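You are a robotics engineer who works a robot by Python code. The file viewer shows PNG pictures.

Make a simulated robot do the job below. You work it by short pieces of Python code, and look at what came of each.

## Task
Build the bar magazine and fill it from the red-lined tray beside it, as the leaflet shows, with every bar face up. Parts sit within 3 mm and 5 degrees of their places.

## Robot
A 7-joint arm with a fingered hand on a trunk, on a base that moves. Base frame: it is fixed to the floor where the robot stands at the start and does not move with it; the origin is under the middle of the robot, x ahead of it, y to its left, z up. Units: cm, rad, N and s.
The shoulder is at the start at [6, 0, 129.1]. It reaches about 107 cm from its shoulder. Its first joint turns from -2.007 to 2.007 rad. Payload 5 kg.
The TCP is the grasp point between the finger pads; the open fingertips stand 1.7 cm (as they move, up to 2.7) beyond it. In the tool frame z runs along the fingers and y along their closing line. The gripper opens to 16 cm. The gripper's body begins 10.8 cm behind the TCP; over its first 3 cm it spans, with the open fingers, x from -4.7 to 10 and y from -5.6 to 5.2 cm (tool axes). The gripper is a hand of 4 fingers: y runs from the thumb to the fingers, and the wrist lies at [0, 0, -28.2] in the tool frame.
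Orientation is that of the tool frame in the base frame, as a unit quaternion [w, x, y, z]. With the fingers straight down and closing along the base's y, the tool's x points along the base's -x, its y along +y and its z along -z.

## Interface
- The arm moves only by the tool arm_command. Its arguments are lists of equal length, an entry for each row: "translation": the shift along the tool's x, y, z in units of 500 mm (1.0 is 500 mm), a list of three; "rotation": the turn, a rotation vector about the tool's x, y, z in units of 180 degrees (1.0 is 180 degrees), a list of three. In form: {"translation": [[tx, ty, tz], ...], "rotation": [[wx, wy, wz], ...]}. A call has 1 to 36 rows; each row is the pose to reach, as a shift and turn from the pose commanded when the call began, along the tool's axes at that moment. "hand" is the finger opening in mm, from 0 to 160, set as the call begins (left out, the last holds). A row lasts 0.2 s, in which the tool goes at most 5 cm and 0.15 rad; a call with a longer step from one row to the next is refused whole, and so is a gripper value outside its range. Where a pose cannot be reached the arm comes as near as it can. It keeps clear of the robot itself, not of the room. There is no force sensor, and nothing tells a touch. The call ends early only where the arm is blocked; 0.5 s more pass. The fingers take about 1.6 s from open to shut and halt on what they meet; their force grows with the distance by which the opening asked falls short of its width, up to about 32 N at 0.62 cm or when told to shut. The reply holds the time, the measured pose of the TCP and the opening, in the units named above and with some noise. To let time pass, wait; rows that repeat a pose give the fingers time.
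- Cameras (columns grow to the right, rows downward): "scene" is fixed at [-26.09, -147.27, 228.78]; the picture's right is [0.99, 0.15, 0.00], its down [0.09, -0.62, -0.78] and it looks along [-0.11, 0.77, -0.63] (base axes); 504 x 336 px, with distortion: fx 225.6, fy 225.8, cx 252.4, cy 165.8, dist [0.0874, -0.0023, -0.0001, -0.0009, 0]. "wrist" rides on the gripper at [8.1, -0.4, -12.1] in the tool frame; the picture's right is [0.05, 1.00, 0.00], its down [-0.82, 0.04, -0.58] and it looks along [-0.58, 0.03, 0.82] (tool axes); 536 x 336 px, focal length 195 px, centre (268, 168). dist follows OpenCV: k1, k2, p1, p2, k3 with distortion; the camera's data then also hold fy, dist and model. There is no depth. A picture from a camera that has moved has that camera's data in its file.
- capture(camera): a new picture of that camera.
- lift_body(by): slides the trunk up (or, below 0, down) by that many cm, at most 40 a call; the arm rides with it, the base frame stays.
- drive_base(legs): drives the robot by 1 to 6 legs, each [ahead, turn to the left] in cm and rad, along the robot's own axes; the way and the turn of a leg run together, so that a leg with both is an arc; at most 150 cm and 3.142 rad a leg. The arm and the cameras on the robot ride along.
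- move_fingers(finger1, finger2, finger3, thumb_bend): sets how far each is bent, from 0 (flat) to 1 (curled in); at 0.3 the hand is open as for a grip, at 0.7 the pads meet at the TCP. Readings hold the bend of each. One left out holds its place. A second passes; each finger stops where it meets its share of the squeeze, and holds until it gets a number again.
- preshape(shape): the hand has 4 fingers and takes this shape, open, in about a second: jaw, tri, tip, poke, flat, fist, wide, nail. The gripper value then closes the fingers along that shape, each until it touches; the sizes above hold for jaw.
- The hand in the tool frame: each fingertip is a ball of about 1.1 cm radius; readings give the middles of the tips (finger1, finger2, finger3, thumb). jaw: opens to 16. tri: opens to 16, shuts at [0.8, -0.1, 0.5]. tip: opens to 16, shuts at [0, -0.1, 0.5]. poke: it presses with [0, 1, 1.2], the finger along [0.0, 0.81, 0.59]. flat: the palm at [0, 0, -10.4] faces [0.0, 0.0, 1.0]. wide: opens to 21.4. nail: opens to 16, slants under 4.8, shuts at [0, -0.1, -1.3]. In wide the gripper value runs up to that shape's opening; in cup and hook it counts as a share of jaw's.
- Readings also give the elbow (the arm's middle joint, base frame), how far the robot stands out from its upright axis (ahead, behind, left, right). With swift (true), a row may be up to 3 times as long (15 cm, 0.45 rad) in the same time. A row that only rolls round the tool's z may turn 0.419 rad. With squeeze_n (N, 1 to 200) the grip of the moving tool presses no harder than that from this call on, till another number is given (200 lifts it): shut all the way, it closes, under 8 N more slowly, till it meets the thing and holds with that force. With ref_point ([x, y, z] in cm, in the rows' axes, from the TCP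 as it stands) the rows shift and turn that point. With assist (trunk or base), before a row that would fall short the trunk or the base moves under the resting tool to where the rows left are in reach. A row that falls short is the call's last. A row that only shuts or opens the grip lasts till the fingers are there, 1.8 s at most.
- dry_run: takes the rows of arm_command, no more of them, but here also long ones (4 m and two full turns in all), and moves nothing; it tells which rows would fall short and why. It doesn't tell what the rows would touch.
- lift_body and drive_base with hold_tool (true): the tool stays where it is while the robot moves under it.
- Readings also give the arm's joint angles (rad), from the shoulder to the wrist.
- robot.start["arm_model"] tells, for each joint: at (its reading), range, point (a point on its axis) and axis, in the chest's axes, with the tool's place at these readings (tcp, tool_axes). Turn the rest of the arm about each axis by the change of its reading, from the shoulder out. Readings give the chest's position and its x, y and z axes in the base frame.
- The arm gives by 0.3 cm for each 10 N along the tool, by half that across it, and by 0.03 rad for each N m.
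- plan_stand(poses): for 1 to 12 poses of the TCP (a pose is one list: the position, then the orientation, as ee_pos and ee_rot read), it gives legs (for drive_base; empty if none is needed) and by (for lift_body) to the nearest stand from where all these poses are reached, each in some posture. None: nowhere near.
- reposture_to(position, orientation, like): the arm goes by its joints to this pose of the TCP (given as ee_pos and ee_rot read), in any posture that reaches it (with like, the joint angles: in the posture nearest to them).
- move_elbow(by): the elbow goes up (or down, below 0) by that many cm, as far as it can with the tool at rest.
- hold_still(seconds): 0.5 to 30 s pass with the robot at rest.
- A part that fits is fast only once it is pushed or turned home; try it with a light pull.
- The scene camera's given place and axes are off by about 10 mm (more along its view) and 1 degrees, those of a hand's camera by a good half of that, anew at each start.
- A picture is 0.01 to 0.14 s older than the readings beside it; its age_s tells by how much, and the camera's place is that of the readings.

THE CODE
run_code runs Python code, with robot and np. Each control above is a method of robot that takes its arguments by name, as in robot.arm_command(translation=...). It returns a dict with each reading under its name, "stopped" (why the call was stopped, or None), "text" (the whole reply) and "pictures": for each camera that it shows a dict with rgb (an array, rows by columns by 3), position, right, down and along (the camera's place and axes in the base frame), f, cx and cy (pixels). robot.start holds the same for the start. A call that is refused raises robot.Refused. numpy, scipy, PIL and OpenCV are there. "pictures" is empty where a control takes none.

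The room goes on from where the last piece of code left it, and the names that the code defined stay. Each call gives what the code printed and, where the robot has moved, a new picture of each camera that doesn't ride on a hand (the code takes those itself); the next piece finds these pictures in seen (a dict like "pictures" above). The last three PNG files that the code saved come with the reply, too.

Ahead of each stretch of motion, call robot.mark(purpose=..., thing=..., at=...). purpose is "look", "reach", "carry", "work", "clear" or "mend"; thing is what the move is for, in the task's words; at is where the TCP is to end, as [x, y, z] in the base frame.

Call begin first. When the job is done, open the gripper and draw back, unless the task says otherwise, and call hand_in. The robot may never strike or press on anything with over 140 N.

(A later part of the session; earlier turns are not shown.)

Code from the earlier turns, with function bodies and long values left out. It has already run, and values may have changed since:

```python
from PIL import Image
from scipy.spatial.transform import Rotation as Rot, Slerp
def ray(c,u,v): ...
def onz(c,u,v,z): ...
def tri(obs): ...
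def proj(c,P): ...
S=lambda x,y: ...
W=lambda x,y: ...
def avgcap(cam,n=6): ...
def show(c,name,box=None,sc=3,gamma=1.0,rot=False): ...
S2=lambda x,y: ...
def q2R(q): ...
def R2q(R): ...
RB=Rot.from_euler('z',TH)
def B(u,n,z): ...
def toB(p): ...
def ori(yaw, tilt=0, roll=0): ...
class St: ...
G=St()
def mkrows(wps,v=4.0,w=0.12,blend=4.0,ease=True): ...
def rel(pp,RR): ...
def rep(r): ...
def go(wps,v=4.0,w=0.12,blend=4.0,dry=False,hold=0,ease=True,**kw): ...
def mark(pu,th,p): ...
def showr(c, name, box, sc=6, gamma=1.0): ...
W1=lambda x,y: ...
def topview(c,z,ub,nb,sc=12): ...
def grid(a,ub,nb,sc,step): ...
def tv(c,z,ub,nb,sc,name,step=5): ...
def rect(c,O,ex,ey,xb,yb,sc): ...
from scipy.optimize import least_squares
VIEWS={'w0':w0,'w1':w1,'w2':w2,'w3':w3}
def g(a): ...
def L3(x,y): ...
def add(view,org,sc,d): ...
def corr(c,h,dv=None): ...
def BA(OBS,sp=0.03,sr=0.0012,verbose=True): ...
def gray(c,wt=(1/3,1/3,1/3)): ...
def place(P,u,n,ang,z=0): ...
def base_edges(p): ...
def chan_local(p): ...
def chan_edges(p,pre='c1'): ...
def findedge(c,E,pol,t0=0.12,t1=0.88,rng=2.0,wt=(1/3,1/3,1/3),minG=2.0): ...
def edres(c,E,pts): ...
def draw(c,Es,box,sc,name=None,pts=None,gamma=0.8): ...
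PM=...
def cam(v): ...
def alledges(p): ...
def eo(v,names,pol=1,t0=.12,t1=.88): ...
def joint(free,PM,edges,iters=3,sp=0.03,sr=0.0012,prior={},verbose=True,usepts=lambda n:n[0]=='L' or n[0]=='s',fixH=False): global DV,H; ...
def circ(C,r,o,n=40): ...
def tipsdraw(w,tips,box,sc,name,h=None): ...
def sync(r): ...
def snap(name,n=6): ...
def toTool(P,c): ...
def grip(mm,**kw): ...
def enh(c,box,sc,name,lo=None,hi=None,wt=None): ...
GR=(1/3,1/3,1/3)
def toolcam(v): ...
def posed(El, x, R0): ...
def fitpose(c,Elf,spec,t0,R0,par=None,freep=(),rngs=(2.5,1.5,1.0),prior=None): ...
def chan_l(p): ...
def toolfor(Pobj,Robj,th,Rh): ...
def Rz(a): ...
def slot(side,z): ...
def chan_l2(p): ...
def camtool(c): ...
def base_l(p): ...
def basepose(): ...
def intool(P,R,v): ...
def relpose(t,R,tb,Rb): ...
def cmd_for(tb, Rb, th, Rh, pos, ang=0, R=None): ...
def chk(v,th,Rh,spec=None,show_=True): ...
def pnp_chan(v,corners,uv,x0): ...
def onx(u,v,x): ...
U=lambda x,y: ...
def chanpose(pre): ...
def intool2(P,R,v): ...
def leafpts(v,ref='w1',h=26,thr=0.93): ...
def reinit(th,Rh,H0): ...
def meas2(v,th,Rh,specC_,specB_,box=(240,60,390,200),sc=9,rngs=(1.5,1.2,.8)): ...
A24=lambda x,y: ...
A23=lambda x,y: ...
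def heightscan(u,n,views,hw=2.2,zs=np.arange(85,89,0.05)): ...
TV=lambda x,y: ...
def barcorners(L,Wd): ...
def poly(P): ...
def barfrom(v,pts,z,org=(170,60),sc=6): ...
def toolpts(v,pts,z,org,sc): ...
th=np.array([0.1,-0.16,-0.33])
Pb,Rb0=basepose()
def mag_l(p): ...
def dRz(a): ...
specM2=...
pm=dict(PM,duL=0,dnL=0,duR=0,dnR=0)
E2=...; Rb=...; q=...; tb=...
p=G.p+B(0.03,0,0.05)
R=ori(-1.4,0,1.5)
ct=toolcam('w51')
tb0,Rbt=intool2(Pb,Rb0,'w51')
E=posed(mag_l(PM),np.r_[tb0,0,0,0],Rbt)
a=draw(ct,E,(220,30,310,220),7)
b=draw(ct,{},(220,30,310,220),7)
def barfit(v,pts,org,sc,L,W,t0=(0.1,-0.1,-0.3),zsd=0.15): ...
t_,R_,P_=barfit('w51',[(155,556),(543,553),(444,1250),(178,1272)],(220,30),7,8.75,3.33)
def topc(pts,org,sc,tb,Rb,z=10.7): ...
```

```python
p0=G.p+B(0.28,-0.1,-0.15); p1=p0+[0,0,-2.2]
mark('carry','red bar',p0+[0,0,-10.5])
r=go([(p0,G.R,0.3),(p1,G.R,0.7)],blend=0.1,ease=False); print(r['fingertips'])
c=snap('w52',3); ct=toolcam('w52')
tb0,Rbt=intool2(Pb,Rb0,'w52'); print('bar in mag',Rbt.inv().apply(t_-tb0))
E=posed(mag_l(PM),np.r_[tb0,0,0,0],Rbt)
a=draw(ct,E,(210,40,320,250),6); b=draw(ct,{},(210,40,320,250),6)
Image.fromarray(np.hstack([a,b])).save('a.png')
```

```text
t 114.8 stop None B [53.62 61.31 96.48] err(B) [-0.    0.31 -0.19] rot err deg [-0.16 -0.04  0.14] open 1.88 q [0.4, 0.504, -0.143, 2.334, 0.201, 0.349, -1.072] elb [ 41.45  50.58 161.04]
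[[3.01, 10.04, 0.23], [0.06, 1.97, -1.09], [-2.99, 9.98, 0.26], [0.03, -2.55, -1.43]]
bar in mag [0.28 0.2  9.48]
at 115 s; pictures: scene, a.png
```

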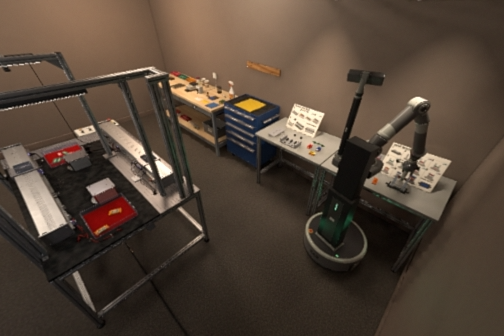

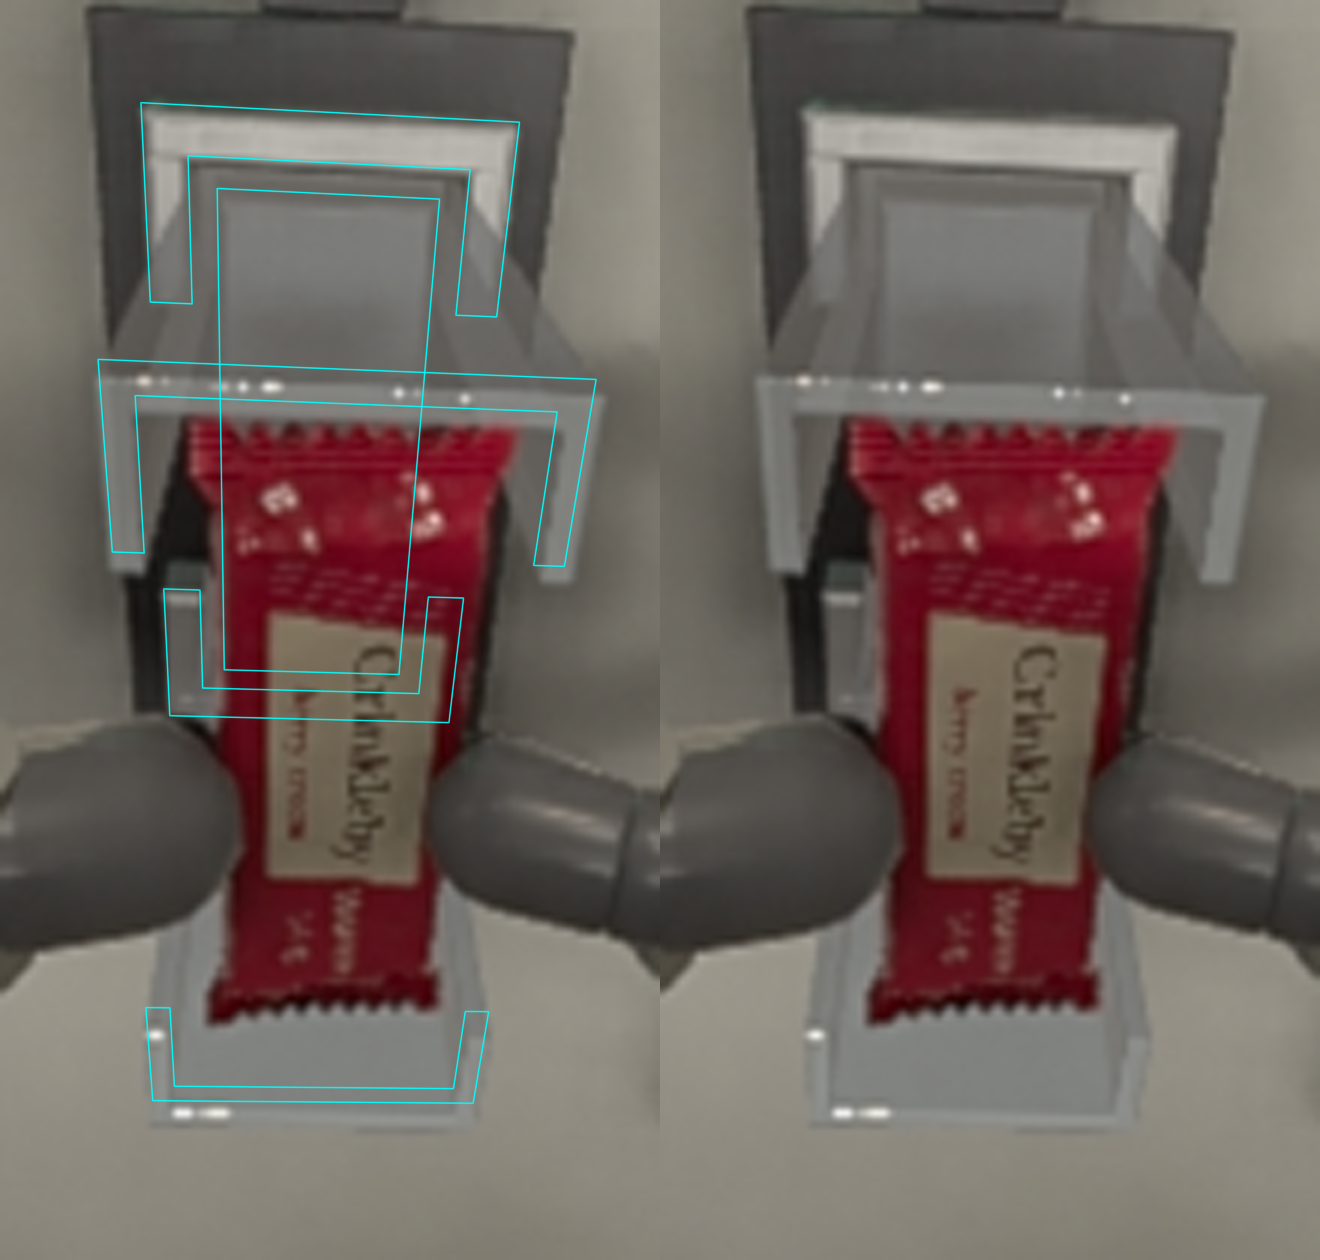

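```python
p0=G.p+B(-0.03,-0.17,-1.5); p1=p0+[0,0,-6.6]
r=go([(p0,G.R,1.2),(p1,G.R,1.5)],blend=0.5); print(r['fingertips'])
c=snap('w53',4); ct=toolcam('w53')
tb0,Rbt=intool2(Pb,Rb0,'w53'); print('bar in mag',Rbt.inv().apply(t_-tb0))
E=posed(mag_l(PM),np.r_[tb0,0,0,0],Rbt)
a=draw(ct,E,(170,60,370,336),3); b=draw(ct,{},(170,60,370,336),3)
Image.fromarray(np.hstack([a,b])).save('a.png'); show(c,'b.png',None,2,0.8)
```

```text
t 116.4 stop None B [53.59 60.98 88.43] err(B) [ 0.01  0.15 -0.14] rot err deg [-0.16 -0.04  0.14] open 1.88 q [0.511, 0.73, -0.028, 2.292, 0.288, 0.126, -1.061] elb [ 47.32  54.55 155.24]
[[3.01, 10.04, 0.23], [0.06, 1.97, -1.09], [-2.99, 9.98, 0.26], [0.03, -2.55, -1.43]]
bar in mag [ 0.16 -0.1   1.44]
at 116 s; pictures: scene, a.png, b.png
```

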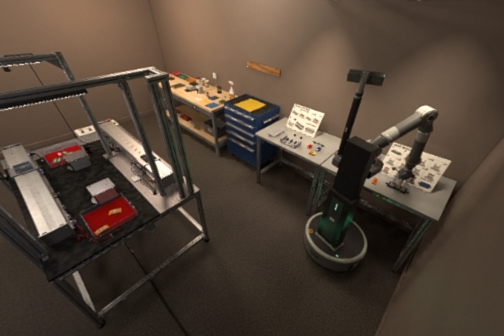

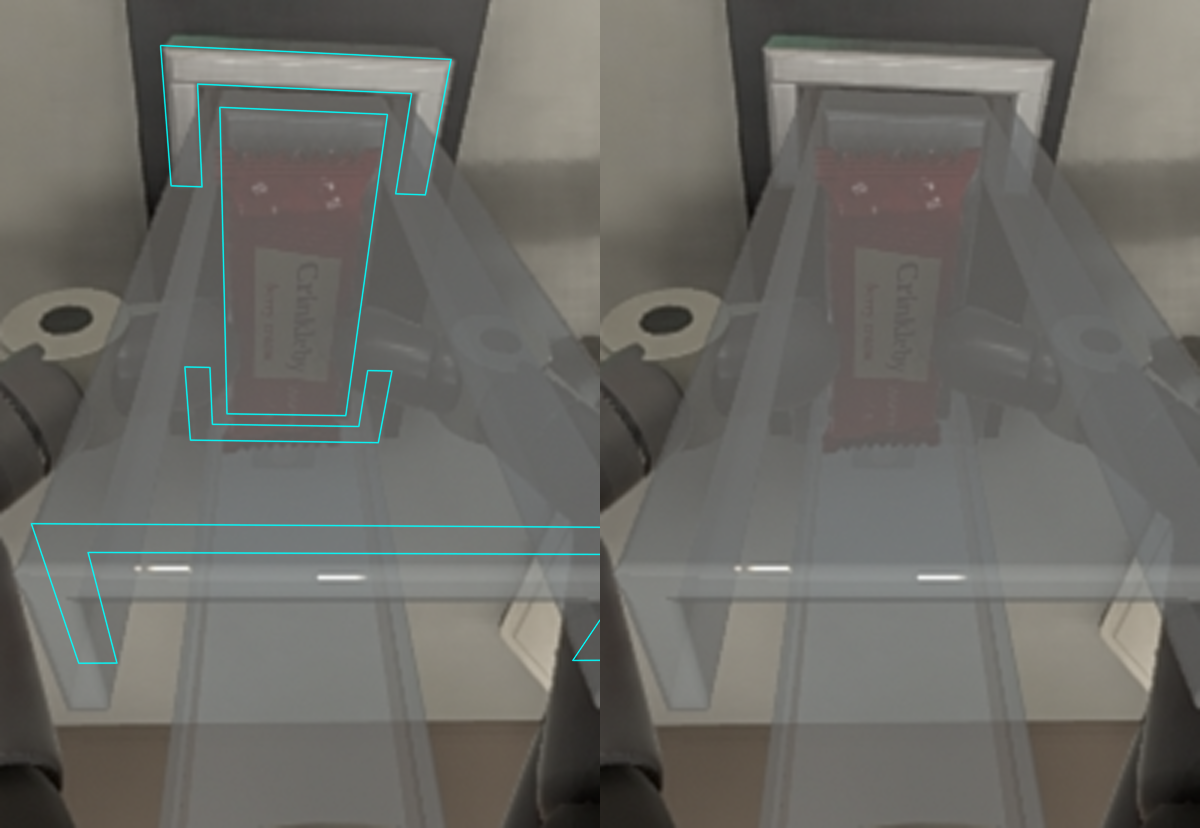

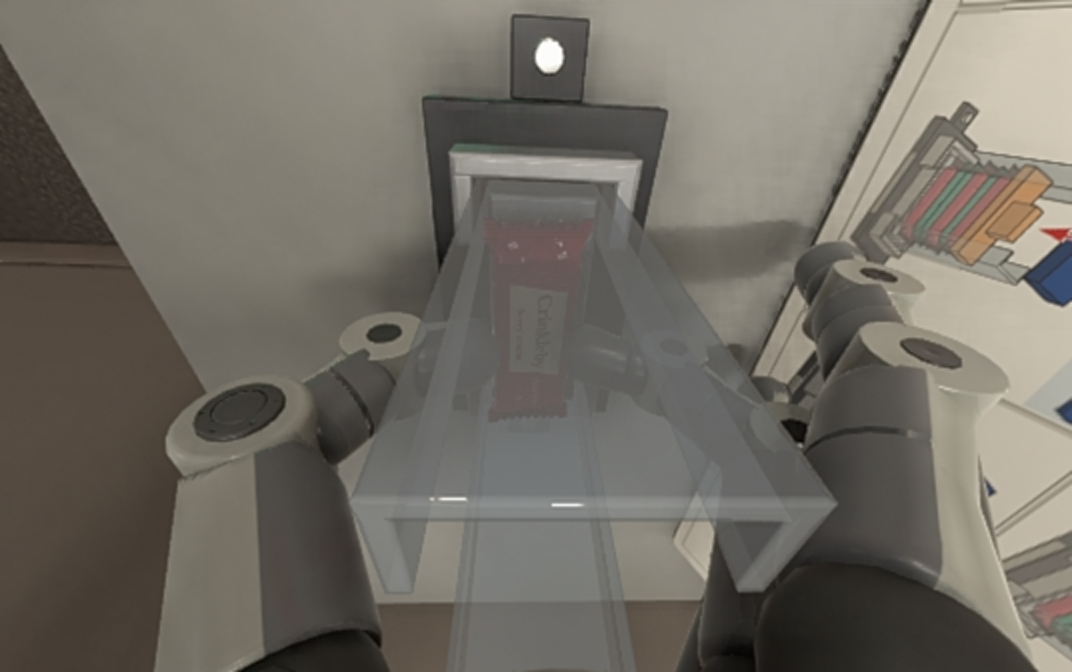

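```python
mark('clear','red bar',G.p+[0,0,13])
r=go([(G.p+[0,0,-0.1],G.R)],v=1,hold=3,hand=42); print(r['fingertips'],r['bend'])
c=snap('w54',4); enh(c,(170,60,370,260),5,'a.png'); show(c,'b.png',None,2,0.8)
```

```text
t 117.7 stop None B [53.65 60.9  88.31] err(B) [ 0.06  0.08 -0.16] rot err deg [-0.05 -0.01  0.14] open 4.01 q [0.517, 0.731, -0.024, 2.293, 0.288, 0.119, -1.063] elb [ 47.51  54.21 155.08]
[[2.97, 12.25, -1.33], [0.03, 3.21, -1.15], [-2.93, 12.3, -1.22], [0.04, -3.37, -1.42]] [0.03, 0.64, 0.02, 0.5]
at 118 s; pictures: scene, a.png, b.png
```

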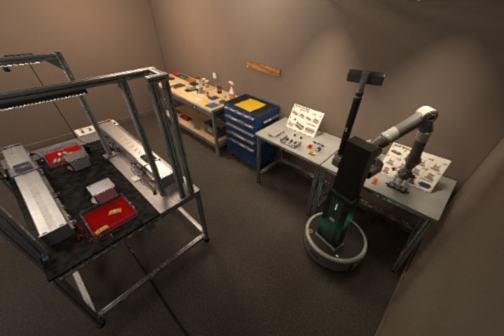

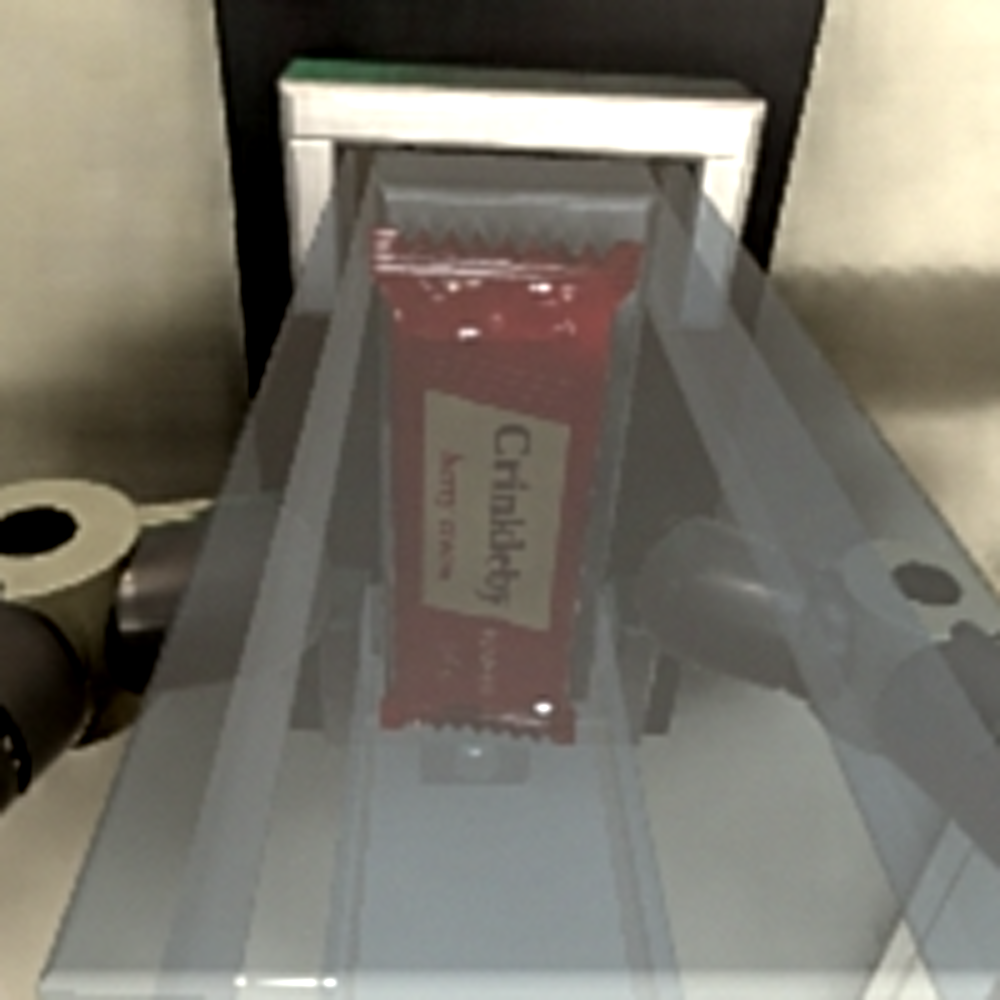

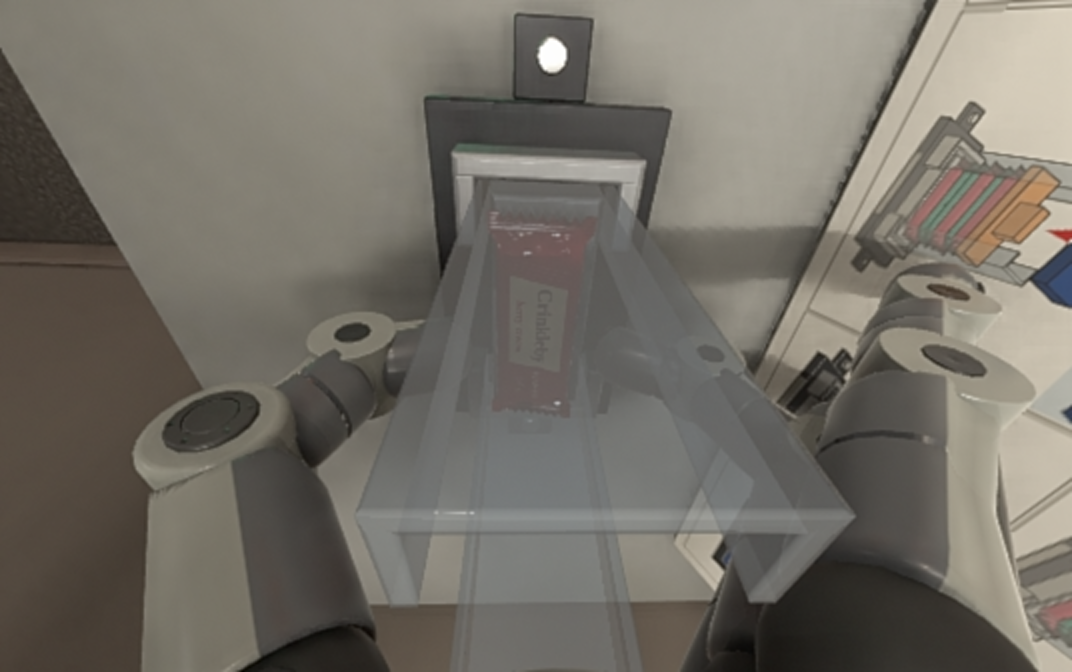

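```python
a=tv(cam('w48'),86.5,(-6,30),(63,99),28,None,2)
Image.fromarray(a).save('a.png')
print([ (k,toB(v['tp']).round(1).tolist()) for k,v in VIEWS.items() if k>='w3' and 'tp' in v][-40:])
ct=toolcam('w54')
for nm,(x,y) in dict(th_hub=(350,332),th_hub2=(202,422),f_hub=(712,355),f1hub=(947,291),f1hub2=(952,361)).items():
    print(nm,[onx(x/2,y/2,xx).round(2).tolist() for xx in ((1.0,1.3) if not nm.startswith('f1') else (3.9,4.2))])
```

```text
[('w4', [46.8, 50.8, 95.6]), ('w5', [46.8, 50.8, 95.6]), ('w6', [49.2, 60.5, 98.5]), ('w7', [48.8, 60.8, 98.5]), ('w8', [48.9, 60.9, 98.4]), ('w9', [49.1, 60.8, 97.6]), ('w30', [58.1, 61.4, 99.6]), ('w31', [58.2, 61.4, 98.7]), ('w32', [58.2, 61.5, 98.0]), ('w33', [58.2, 61.3, 97.8]), ('w34', [13.5, 87.5, 100.0]), ('w35', [13.9, 88.4, 92.8]), ('w36', [11.9, 84.6, 87.5]), ('w37', [11.7, 84.6, 87.6]), ('w38', [11.7, 84.4, 93.6]), ('w39', [11.4, 84.9, 87.4]), ('w40', [11.5, 84.9, 87.6]), ('w41', [11.4, 85.1, 89.5]), ('w42', [11.4, 85.2, 89.5]), ('w43', [11.3, 84.8, 93.4]), ('w44', [11.3, 84.8, 93.4]), ('w45', [12.0, 84.1, 85.8]), ('w46', [12.2, 84.2, 85.7]), ('w47', [11.9, 84.4, 86.0]), ('w48', [12.2, 84.1, 89.7]), ('w49', [53.5, 61.4, 100.7]), ('w50', [53.2, 61.3, 98.7]), ('w51', [53.2, 61.2, 98.9]), ('w52', [53.6, 61.3, 96.5]), ('w53', [53.6, 61.0, 88.4]), ('w54', [53.6, 60.9, 88.3])]
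th_hub [[1.0, -5.95, -1.67], [1.3, -5.73, -2.08]]
th_hub2 [[1.0, -7.94, -5.56], [1.3, -7.64, -5.82]]
f_hub [[1.0, 5.67, -2.13], [1.3, 5.43, -2.52]]
f1hub [[3.9, 11.02, -2.67], [4.2, 10.27, -3.28]]
f1hub2 [[3.9, 8.29, -5.85], [4.2, 7.72, -6.25]]
at 118 s; pictures: a.png
```

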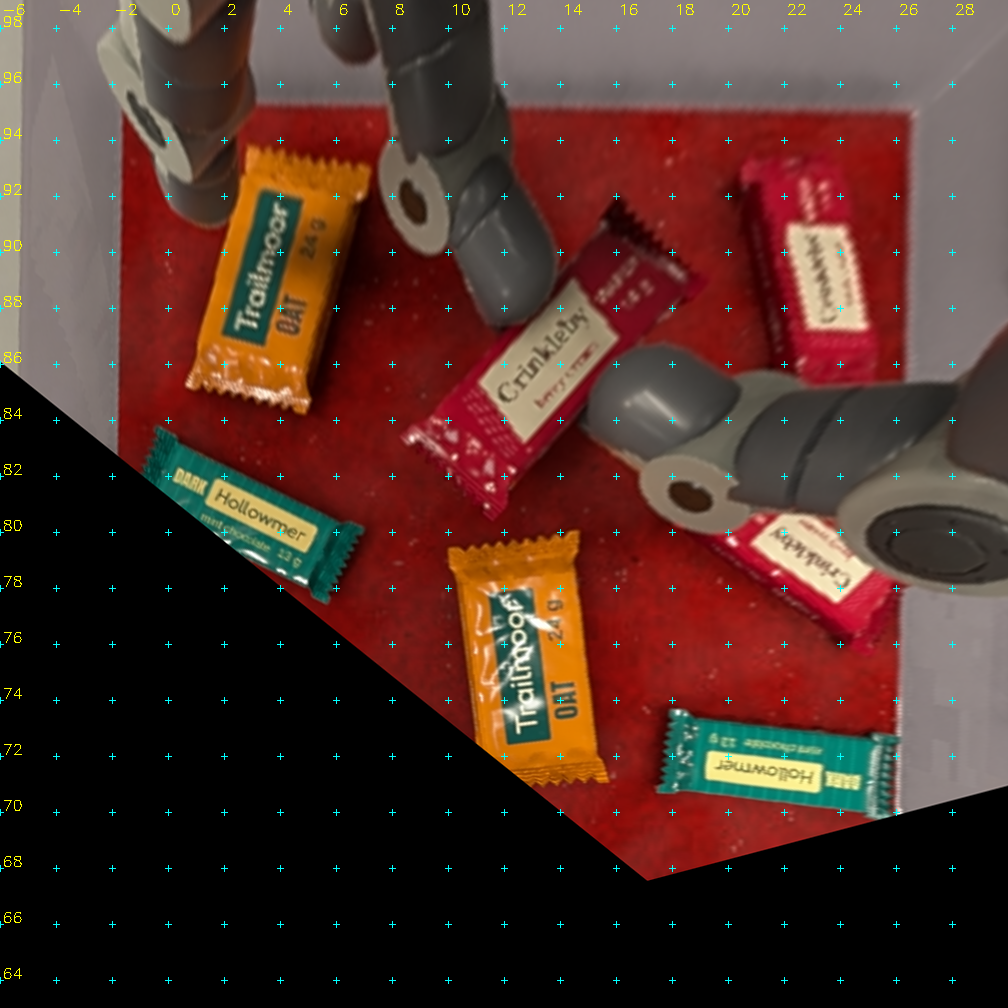

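```python
pc=toB(G.p); R1=ori(-33,0,3); p1=B(3.8,80.2,92.3)
wps=[(B(pc[0]-0.1,pc[1]+0.05,102.8),G.R,3),(B(28,63,102),ori(-12,0,2),4.5),(B(6,77.5,97.5),ori(-31,0,3),4.5),(p1,R1,3)]
go(wps,blend=3,dry=True)
mark('reach','green bar',B(3.8,80.2,85.7))
r=go(wps,blend=3,hand=38); print(r['fingertips'],r['bend'])
c=snap('w55'); show(c,'b.png',None,2,0.8); a=tv(cam('w55'),86.3,(-6,20),(65,97),32,'a.png',2)
```

```text
20 rows: would fall short: row 10 (row 10: joint 4 at its end (1 is at the shoulder); short by 2.2 cm and 0.017 rad; another posture of the arm reaches the last pose; with assist the robot looks for a place from which the rows are in reach)
fingertips at the last pose, as now bent (base frame): [[59.4, 70.9, 94.2], [52.1, 64.7, 93.5], [61.7, 65.3, 94.2], [46.0, 62.2, 93.5]]
t 120.5 stop None B [ 32.94  62.94 102.06] err(B) [ 29.14 -17.26   9.76] rot err deg [-1.3   0.44 23.17] open 3.69 q [-0.284, 0.234, -0.243, 2.56, 0.075, 0.38, -0.236] elb [ 28.27  45.28 165.5 ]
[[3.06, 12.5, -1.5], [0.05, 2.88, -1.11], [-3.0, 12.47, -1.51], [0.04, -3.1, -1.36]] [0.01, 0.65, 0.01, 0.51]
at 120 s; pictures: scene, b.png, a.png
```

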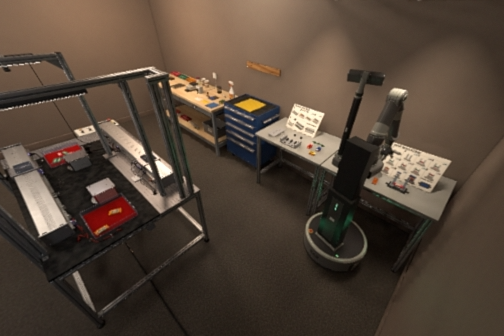

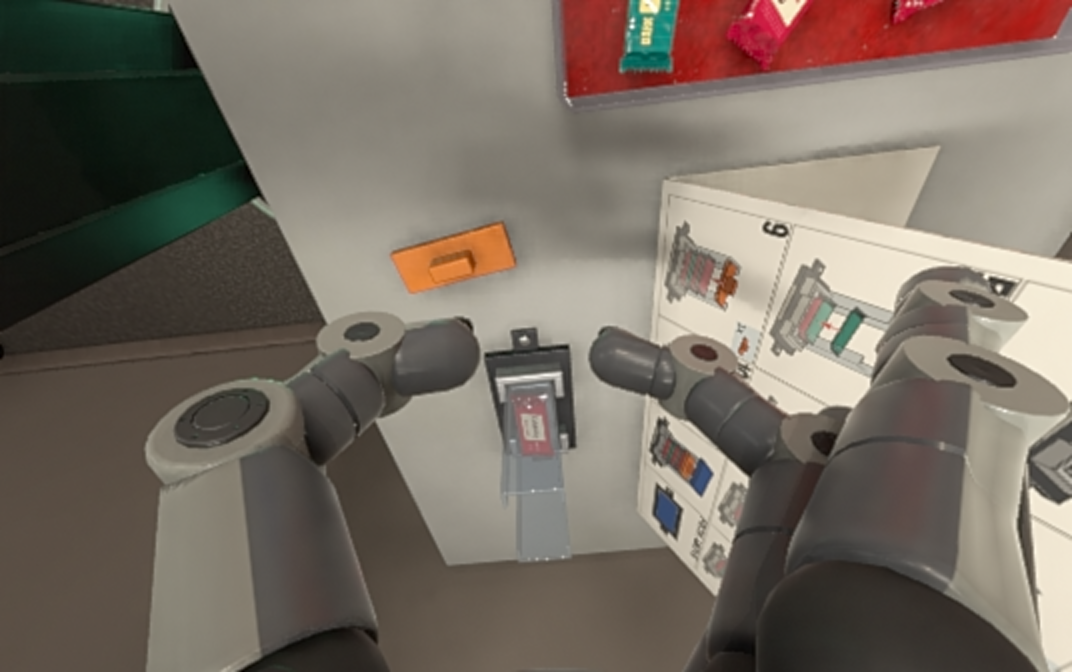

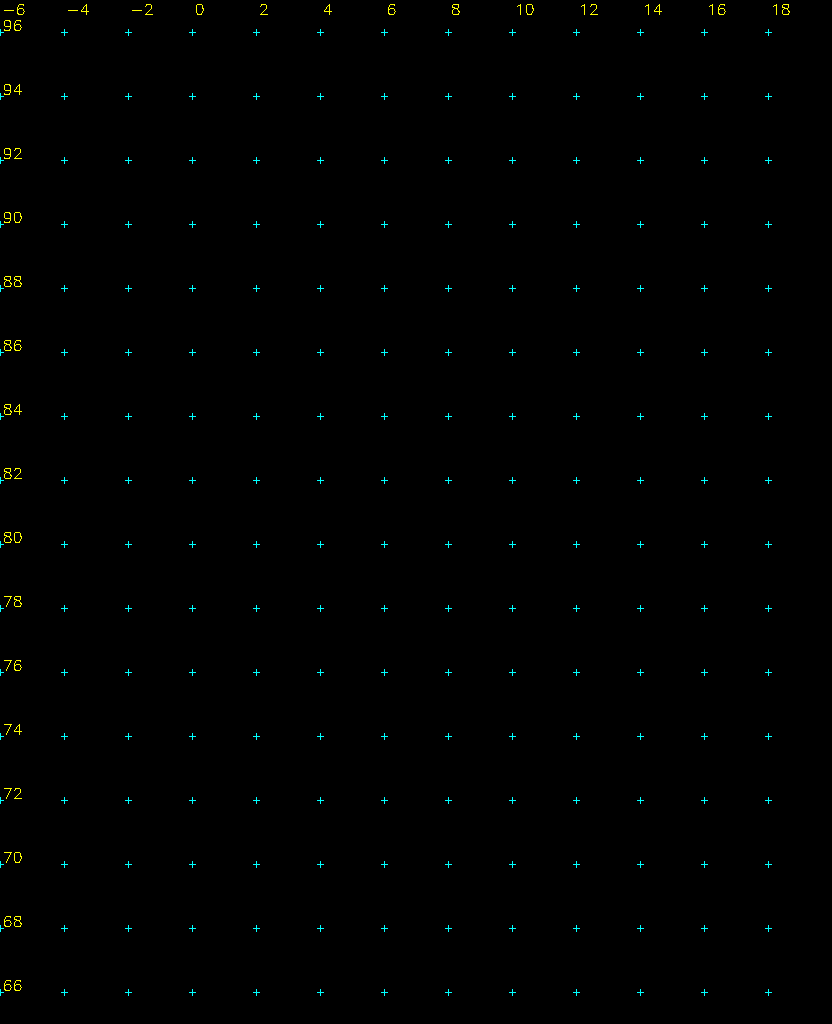

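```python
sync(r)
d=robot.dry_run(translation=[[0,0,0]],rotation=[[0,0,0]]); print(d['text']); print((G.R.apply(np.array(r['fingertips']))+G.p).round(2)); print(r['text'][:600])
def sgo(wps,**kw):
    k2={k:v for k,v in kw.items() if k in('v','w','blend','hold','ease')}
    d=go(wps,dry=True,**k2)
    if 'every row is in reach' not in d['text']: raise RuntimeError('not in reach')
    r=go(wps,**kw)
    if np.linalg.norm(np.array(r['ee_pos'])-G.p)>1.5: print('FELL SHORT',r['text'][:300]); sync(r)
    return r
wps=[(B(22,68,100.5),ori(-15,0,2),4.5),(B(6,77.5,97),ori(-31,0,3),4.5),(p1,R1,3)]
go(wps,blend=4,dry=True)
```

```text
every row is in reach
fingertips at the last pose, as now bent (base frame): [[69.7, 43.7, 104.0], [65.1, 34.7, 103.3], [74.0, 39.4, 104.0], [60.8, 30.5, 103.3]]
[[ 69.76  43.53 103.91]
 [ 65.11  34.6  103.25]
 [ 74.03  39.23 103.93]
 [ 60.89  30.36 103.33]]
t: 120.5
ee_pos: [63.14, 32.55, 102.06]
ee_rot: [0.006, 0.382, 0.924, 0.013]
opening: 3.69
shape: nail
bend: [0.01, 0.65, 0.01, 0.51]
fingertips: [[3.06, 12.5, -1.5], [0.05, 2.88, -1.11], [-3.0, 12.47, -1.51], [0.04, -3.1, -1.36]]
joint angles: [-0.284, 0.234, -0.243, 2.56, 0.075, 0.38, -0.236]
elbow: [49.16, 20.79, 165.5]
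out of reach, approached as far as the arm can: row 11 (row 11: joint 4 at its end (1 is at the shoulder); short by 4.0 cm and 0.035 rad)
joints allow a turn about the tool's z of: [5.061, -3.84]
trunk travel left (down, up): [-89.9, 9.1]
robot x, y, heading: [37.77, 6.3, 0.
10 rows: every row is in reach
fingertips at the last pose, as now bent (base frame): [[59.5, 71.0, 94.6], [51.8, 64.7, 93.7], [61.8, 65.4, 94.5], [46.2, 62.4, 93.6]]
at 120 s; pictures: scene
```

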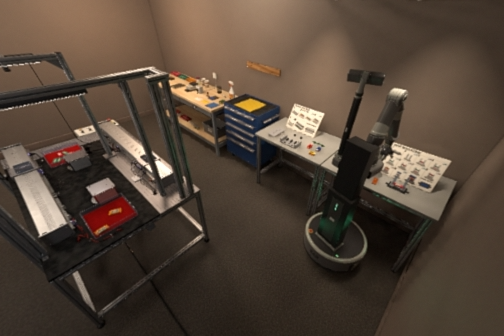

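```python
r=sgo(wps,blend=4); print(r['fingertips'],r['bend'])
c=snap('w56'); show(c,'b.png',None,2,0.8); a=tv(cam('w56'),86.3,(-6,20),(65,97),32,'a.png',2)
```

```text
10 rows: every row is in reach
fingertips at the last pose, as now bent (base frame): [[59.5, 71.0, 94.6], [51.8, 64.7, 93.7], [61.8, 65.4, 94.5], [46.2, 62.4, 93.6]]
t 122.9 stop None B [ 3.44 80.07 92.41] err(B) [-0.36 -0.13  0.11] rot err deg [-0.08  0.3  -0.04] open 3.69 q [-0.944, 0.82, -0.291, 1.847, 0.216, 0.581, 0.648] elb [  8.5   56.13 152.67]
[[3.06, 12.5, -1.5], [0.05, 2.88, -1.11], [-3.0, 12.47, -1.51], [0.04, -3.1, -1.36]] [0.01, 0.65, 0.01, 0.51]
at 123 s; pictures: scene, b.png, a.png
```

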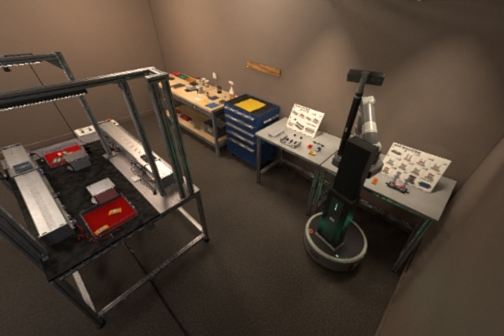

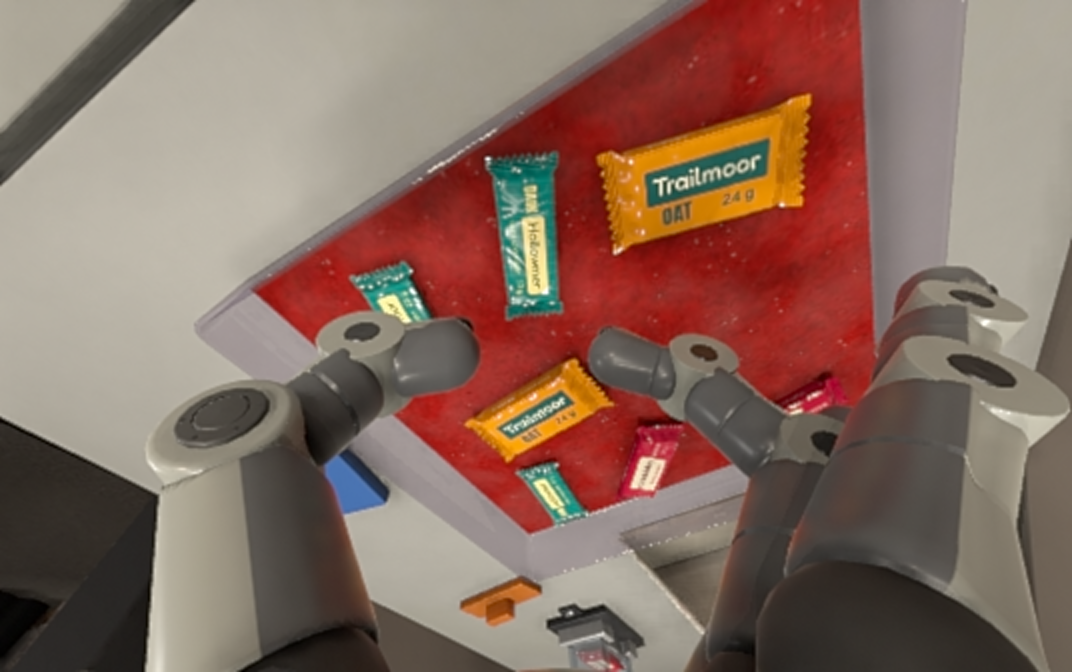

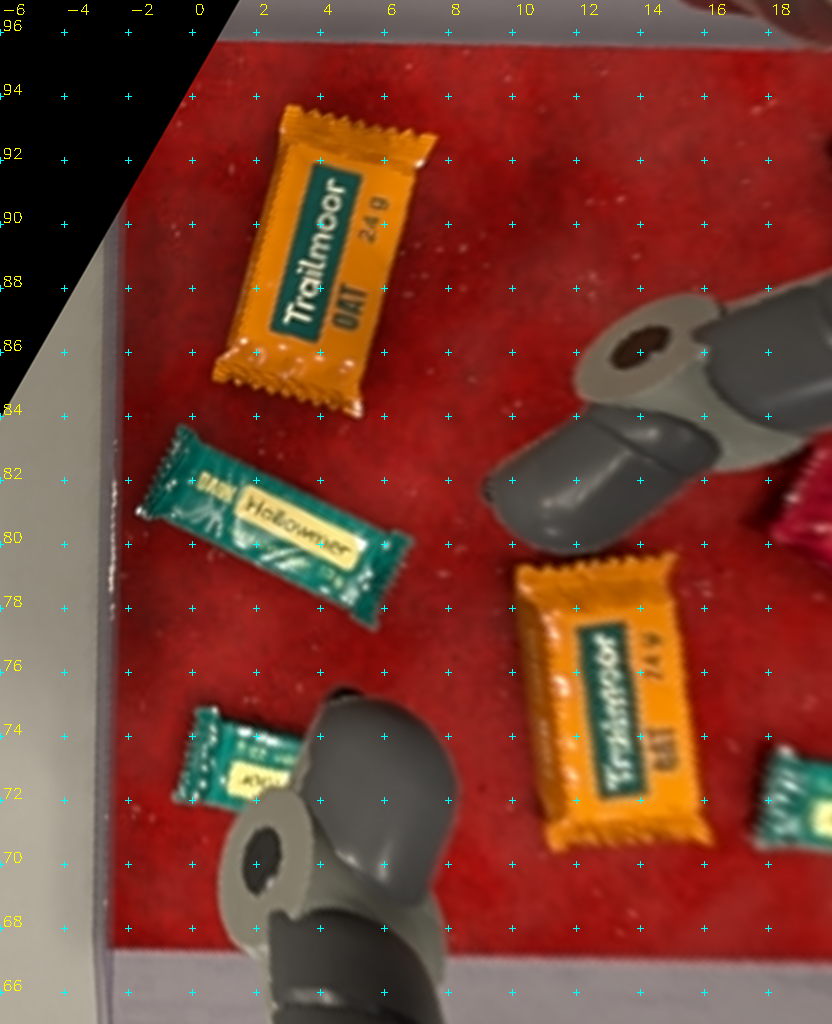

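```python
def capsule(a,b,ra,rb,n=6): return [(np.array(a)+(np.array(b)-np.array(a))*t,ra+(rb-ra)*t) for t in np.linspace(0,1,n)]
def handsph(o,droop=False):
    ty=-(o/2+1.28); fy=o/2+1.05; S={}
    S['thumb']=capsule((0,ty,-1.38),(0,ty-2.45,-1.85),1.15,1.25)+capsule((0,ty-2.45,-1.85),(0,ty-4.45,-5.7),1.25,1.5)
    S['finger']=capsule((0,fy,-1.15),(0,fy+2.4,-2.25),1.0,1.05)+capsule((0,fy+2.4,-2.25),(0,fy+3.6,-5),1.05,1.1)
    S['idle']=sum([capsule((x,12.5,-1.5),(x,10.7,-3.0),1.05,1.05,3)+capsule((x,10.7,-3.0),(x,8,-6),1.05,1.2,3) for x in(-3,3)],[])
    S['droop']=sum([capsule((x,12.5,-1.5),(x,11.2,-0.45),1.05,1.05,3)+capsule((x,11.2,-0.45),(x,10,0.0),1.05,1.05,3) for x in(-3,3)],[])
    return S
def boxd(P,c,ang,h):
    a=np.radians(ang); q=(P-c)@np.array([[np.cos(a),-np.sin(a),0],[np.sin(a),np.cos(a),0],[0,0,1]]); d=np.abs(q)-h
    return np.linalg.norm(np.maximum(d,0),axis=1)+np.minimum(d.max(1),0)
FL=85.75
def barboxes(u,n,ang,kind):
    L,W,T,Wb={'g':(8.25,3.15,0.7,2.75),'r':(8.75,3.33,1.3,2.75),'o':(9.0,4.7,1.6,4.3)}[kind]
    return [((u,n,FL+T/2),ang,(L/2-0.8,Wb/2,T/2)),((u,n,FL+T/2),ang,(L/2,W/2,0.1))]
WALL={'wl':[((-2.6,81,87),0,(0.5,16,3))],'wr':[((27.6,81,87),0,(0.5,16,3))],'wf':[((12,66.2,87),0,(16,0.5,3))],'wb':[((12,96.5,87),0,(16,0.5,3))]}
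def clear(u,n,z,yaw,roll,o,obs,tilt=0,thr=0.6):
    R=RB.inv()*ori(yaw,tilt,roll); out={}
    for k,S in handsph(o).items():
        P=R.apply(np.array([s[0] for s in S]))+[u,n,z]; rr=np.array([s[1] for s in S])
        for nm,bx in obs.items():
            d=min((boxd(P,np.array(c),a,np.array(h))-rr).min() for c,a,h in bx)
            if d<thr: out[k+'-'+nm]=round(float(d),2)
    return out
obs=dict(WALL,Gb=barboxes(3.8,72.45,-14,'g'),O2=barboxes(4.15,88.9,75.5,'o'),O1=barboxes(12.9,75,96,'o'))
for yaw in(-28,-33,-37,-41):
  for s in(0.4,0.8,1.2):
    a=np.radians(-25.8); print(yaw,s,clear(2.65+s*np.cos(a),80.55+s*np.sin(a),85.7,yaw,3,3.5,obs))
enh(VIEWS['w56'],(230,65,300,170),10,'a.png')
```

```text
-28 0.4 {'thumb-wl': 0.24, 'thumb-Gb': -0.07, 'finger-O2': -0.32, 'idle-O2': -0.32, 'droop-O2': -1.78}
-28 0.8 {'thumb-wl': 0.58, 'thumb-Gb': -0.17, 'finger-O2': -0.2, 'idle-O2': -0.38, 'droop-O2': -1.78}
-28 1.2 {'thumb-Gb': -0.27, 'finger-O2': 0.06, 'idle-O2': -0.43, 'droop-O2': -1.78}
-33 0.4 {'thumb-wl': -0.3, 'thumb-Gb': 0.05, 'finger-O2': -0.19, 'idle-O2': -0.36, 'droop-O2': -1.66}
-33 0.8 {'thumb-wl': 0.05, 'thumb-Gb': -0.04, 'finger-O2': 0.06, 'idle-O2': -0.31, 'droop-O2': -1.45}
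-33 1.2 {'thumb-wl': 0.39, 'thumb-Gb': -0.11, 'finger-O2': 0.25, 'idle-O2': -0.09, 'droop-O2': -1.07}
-37 0.4 {'thumb-wl': -0.71, 'thumb-Gb': 0.27, 'finger-O2': 0.03, 'idle-O2': 0.01, 'droop-O2': -1.12}
-37 0.8 {'thumb-wl': -0.36, 'thumb-Gb': 0.07, 'finger-O2': 0.18, 'idle-O2': 0.33, 'droop-O2': -0.79}
-37 1.2 {'thumb-wl': -0.01, 'thumb-Gb': -0.01, 'finger-O2': 0.43, 'droop-O2': -0.49}
-41 0.4 {'thumb-wl': -1.06, 'thumb-Gb': 0.55, 'finger-O2': 0.15, 'droop-O2': -0.54}
-41 0.8 {'thumb-wl': -0.74, 'thumb-Gb': 0.29, 'finger-O2': 0.36, 'droop-O2': -0.18}
-41 1.2 {'thumb-wl': -0.4, 'thumb-Gb': 0.11, 'droop-O2': 0.21}
at 123 s; pictures: a.png
```

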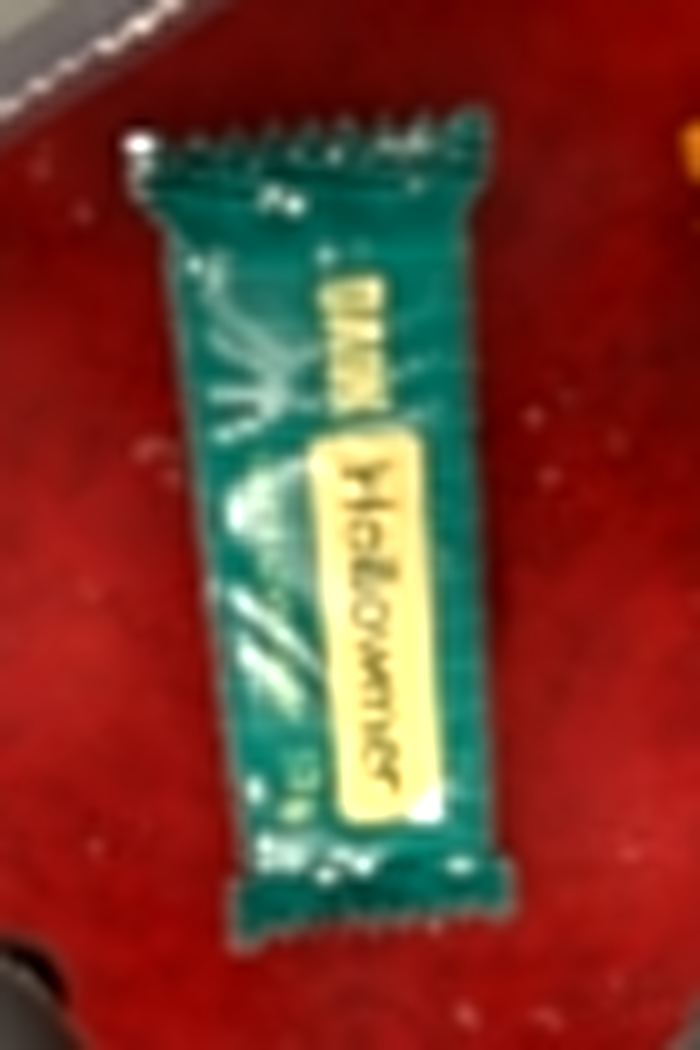

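```python
pc,Rc=camtool(VIEWS['w56']); off=toB(pc-G.p); print(off, np.degrees(toB((Rc*G.R.inv()).as_rotvec())))
a=np.radians(-25.8); s=1.25; tgt=np.array([2.65+s*np.cos(a),80.55+s*np.sin(a),86.8]); R1=ori(-38,0,3)
tgt[:2]+=0.2*np.array([np.sin(np.radians(38)),np.cos(np.radians(38))])
p1=B(tgt[0]-off[0],tgt[1]-off[1],tgt[2]-0.05)
r=sgo([(p1,R1)],v=1.6,hand=34); print(r['fingertips'],r['bend'])
c=snap('w57'); show(c,'b.png',None,2,0.8); show(c,'a.png',(170,70,400,260),4,0.8)
```

```text
[-0.34 -0.19  0.19] [-0.15  0.31 -0.02]
5 rows: every row is in reach
fingertips at the last pose, as now bent (base frame): [[60.6, 70.0, 89.0], [52.3, 64.3, 88.1], [62.3, 64.2, 89.0], [46.5, 62.6, 88.0]]
t 124.4 stop None B [ 3.89 80.47 86.85] err(B) [-0.35  0.11  0.1 ] rot err deg [ 0.12  0.07 -0.13] open 3.39 q [-0.922, 0.944, -0.272, 1.799, 0.295, 0.499, 0.712] elb [  6.98  58.72 148.73]
[[3.06, 12.5, -1.5], [0.06, 2.8, -1.21], [-3.05, 12.38, -1.51], [0.06, -2.87, -1.32]] [0.01, 0.66, 0.02, 0.52]
at 124 s; pictures: scene, b.png, a.png
```

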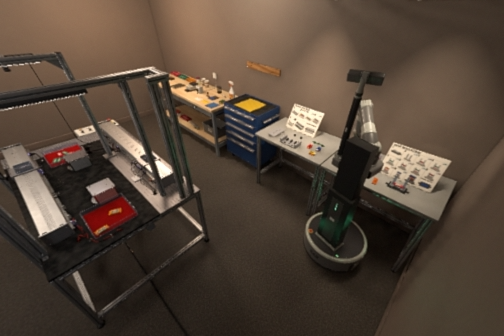

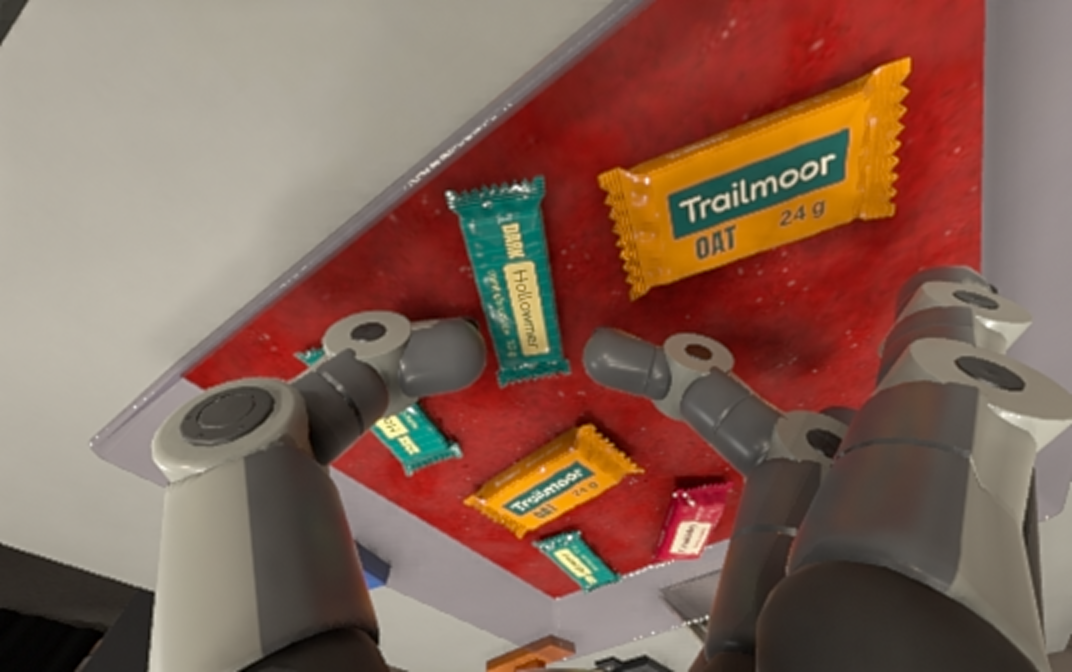

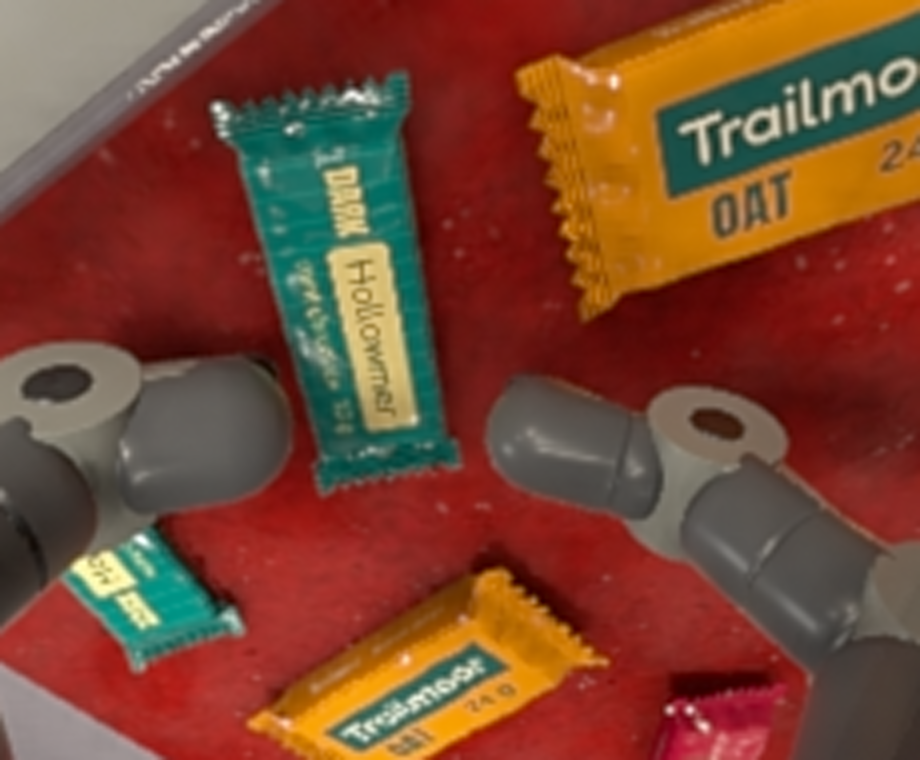

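```python
pts=[(212,100),(408,72),(462,467),(319,494)]
print(toolpts('w57',pts,0.75,(170,70),4).round(2))
print('left edge',toolpts('w57',[(243,160),(314,440)],0.65,(170,70),4).round(2)); print('right edge',toolpts('w57',[(402,140),(446,430)],0.75,(170,70),4).round(2))
print('nails',toolpts('w57',[(274,368),(511,380)],-0.3,(170,70),4).round(2))
enh(VIEWS['w57'],(220,145,320,200),10,'a.png')
```

```text
[[ 4.92 -3.02  0.75]
 [ 5.5   0.04  0.75]
 [-2.47  1.71  0.75]
 [-3.4  -1.35  0.75]]
left edge [[ 4.02 -2.57  0.65]
 [-1.8  -1.44  0.65]]
right edge [[ 4.45  0.01  0.75]
 [-1.48  1.28  0.75]]
nails [[ 0.59 -2.07 -0.3 ]
 [ 0.54  2.21 -0.3 ]]
at 124 s; pictures: a.png
```

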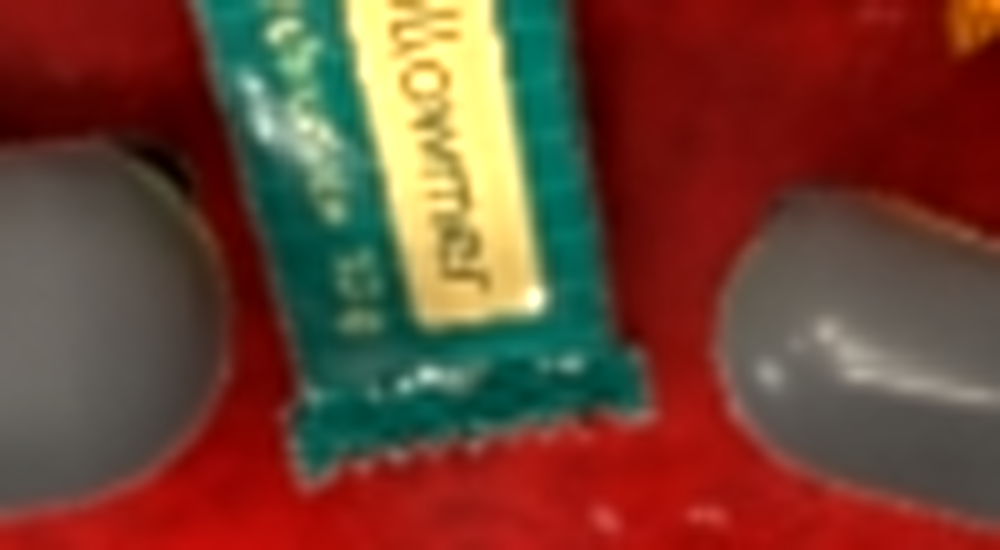

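```python
p=G.p+G.R.apply([0,-0.2,0])+[0,0,-1.33]
r=go([(p,G.R)],v=0.5); print(r['fingertips'],r['bend'])
c=snap('w58',4); show(c,'a.png',(170,70,400,260),4,0.8)
```

```text
t 125.4 stop None B [ 3.99 80.31 85.66] err(B) [-0.12  0.11  0.25] rot err deg [ 0.    0.07 -0.23] open 3.43 q [-0.915, 0.97, -0.26, 1.789, 0.305, 0.478, 0.714] elb [  7.26  59.38 147.73]
[[3.06, 12.5, -1.5], [0.06, 2.8, -1.21], [-3.05, 12.38, -1.51], [0.06, -2.87, -1.32]] [0.01, 0.66, 0.02, 0.52]
at 125 s; pictures: scene, a.png
```

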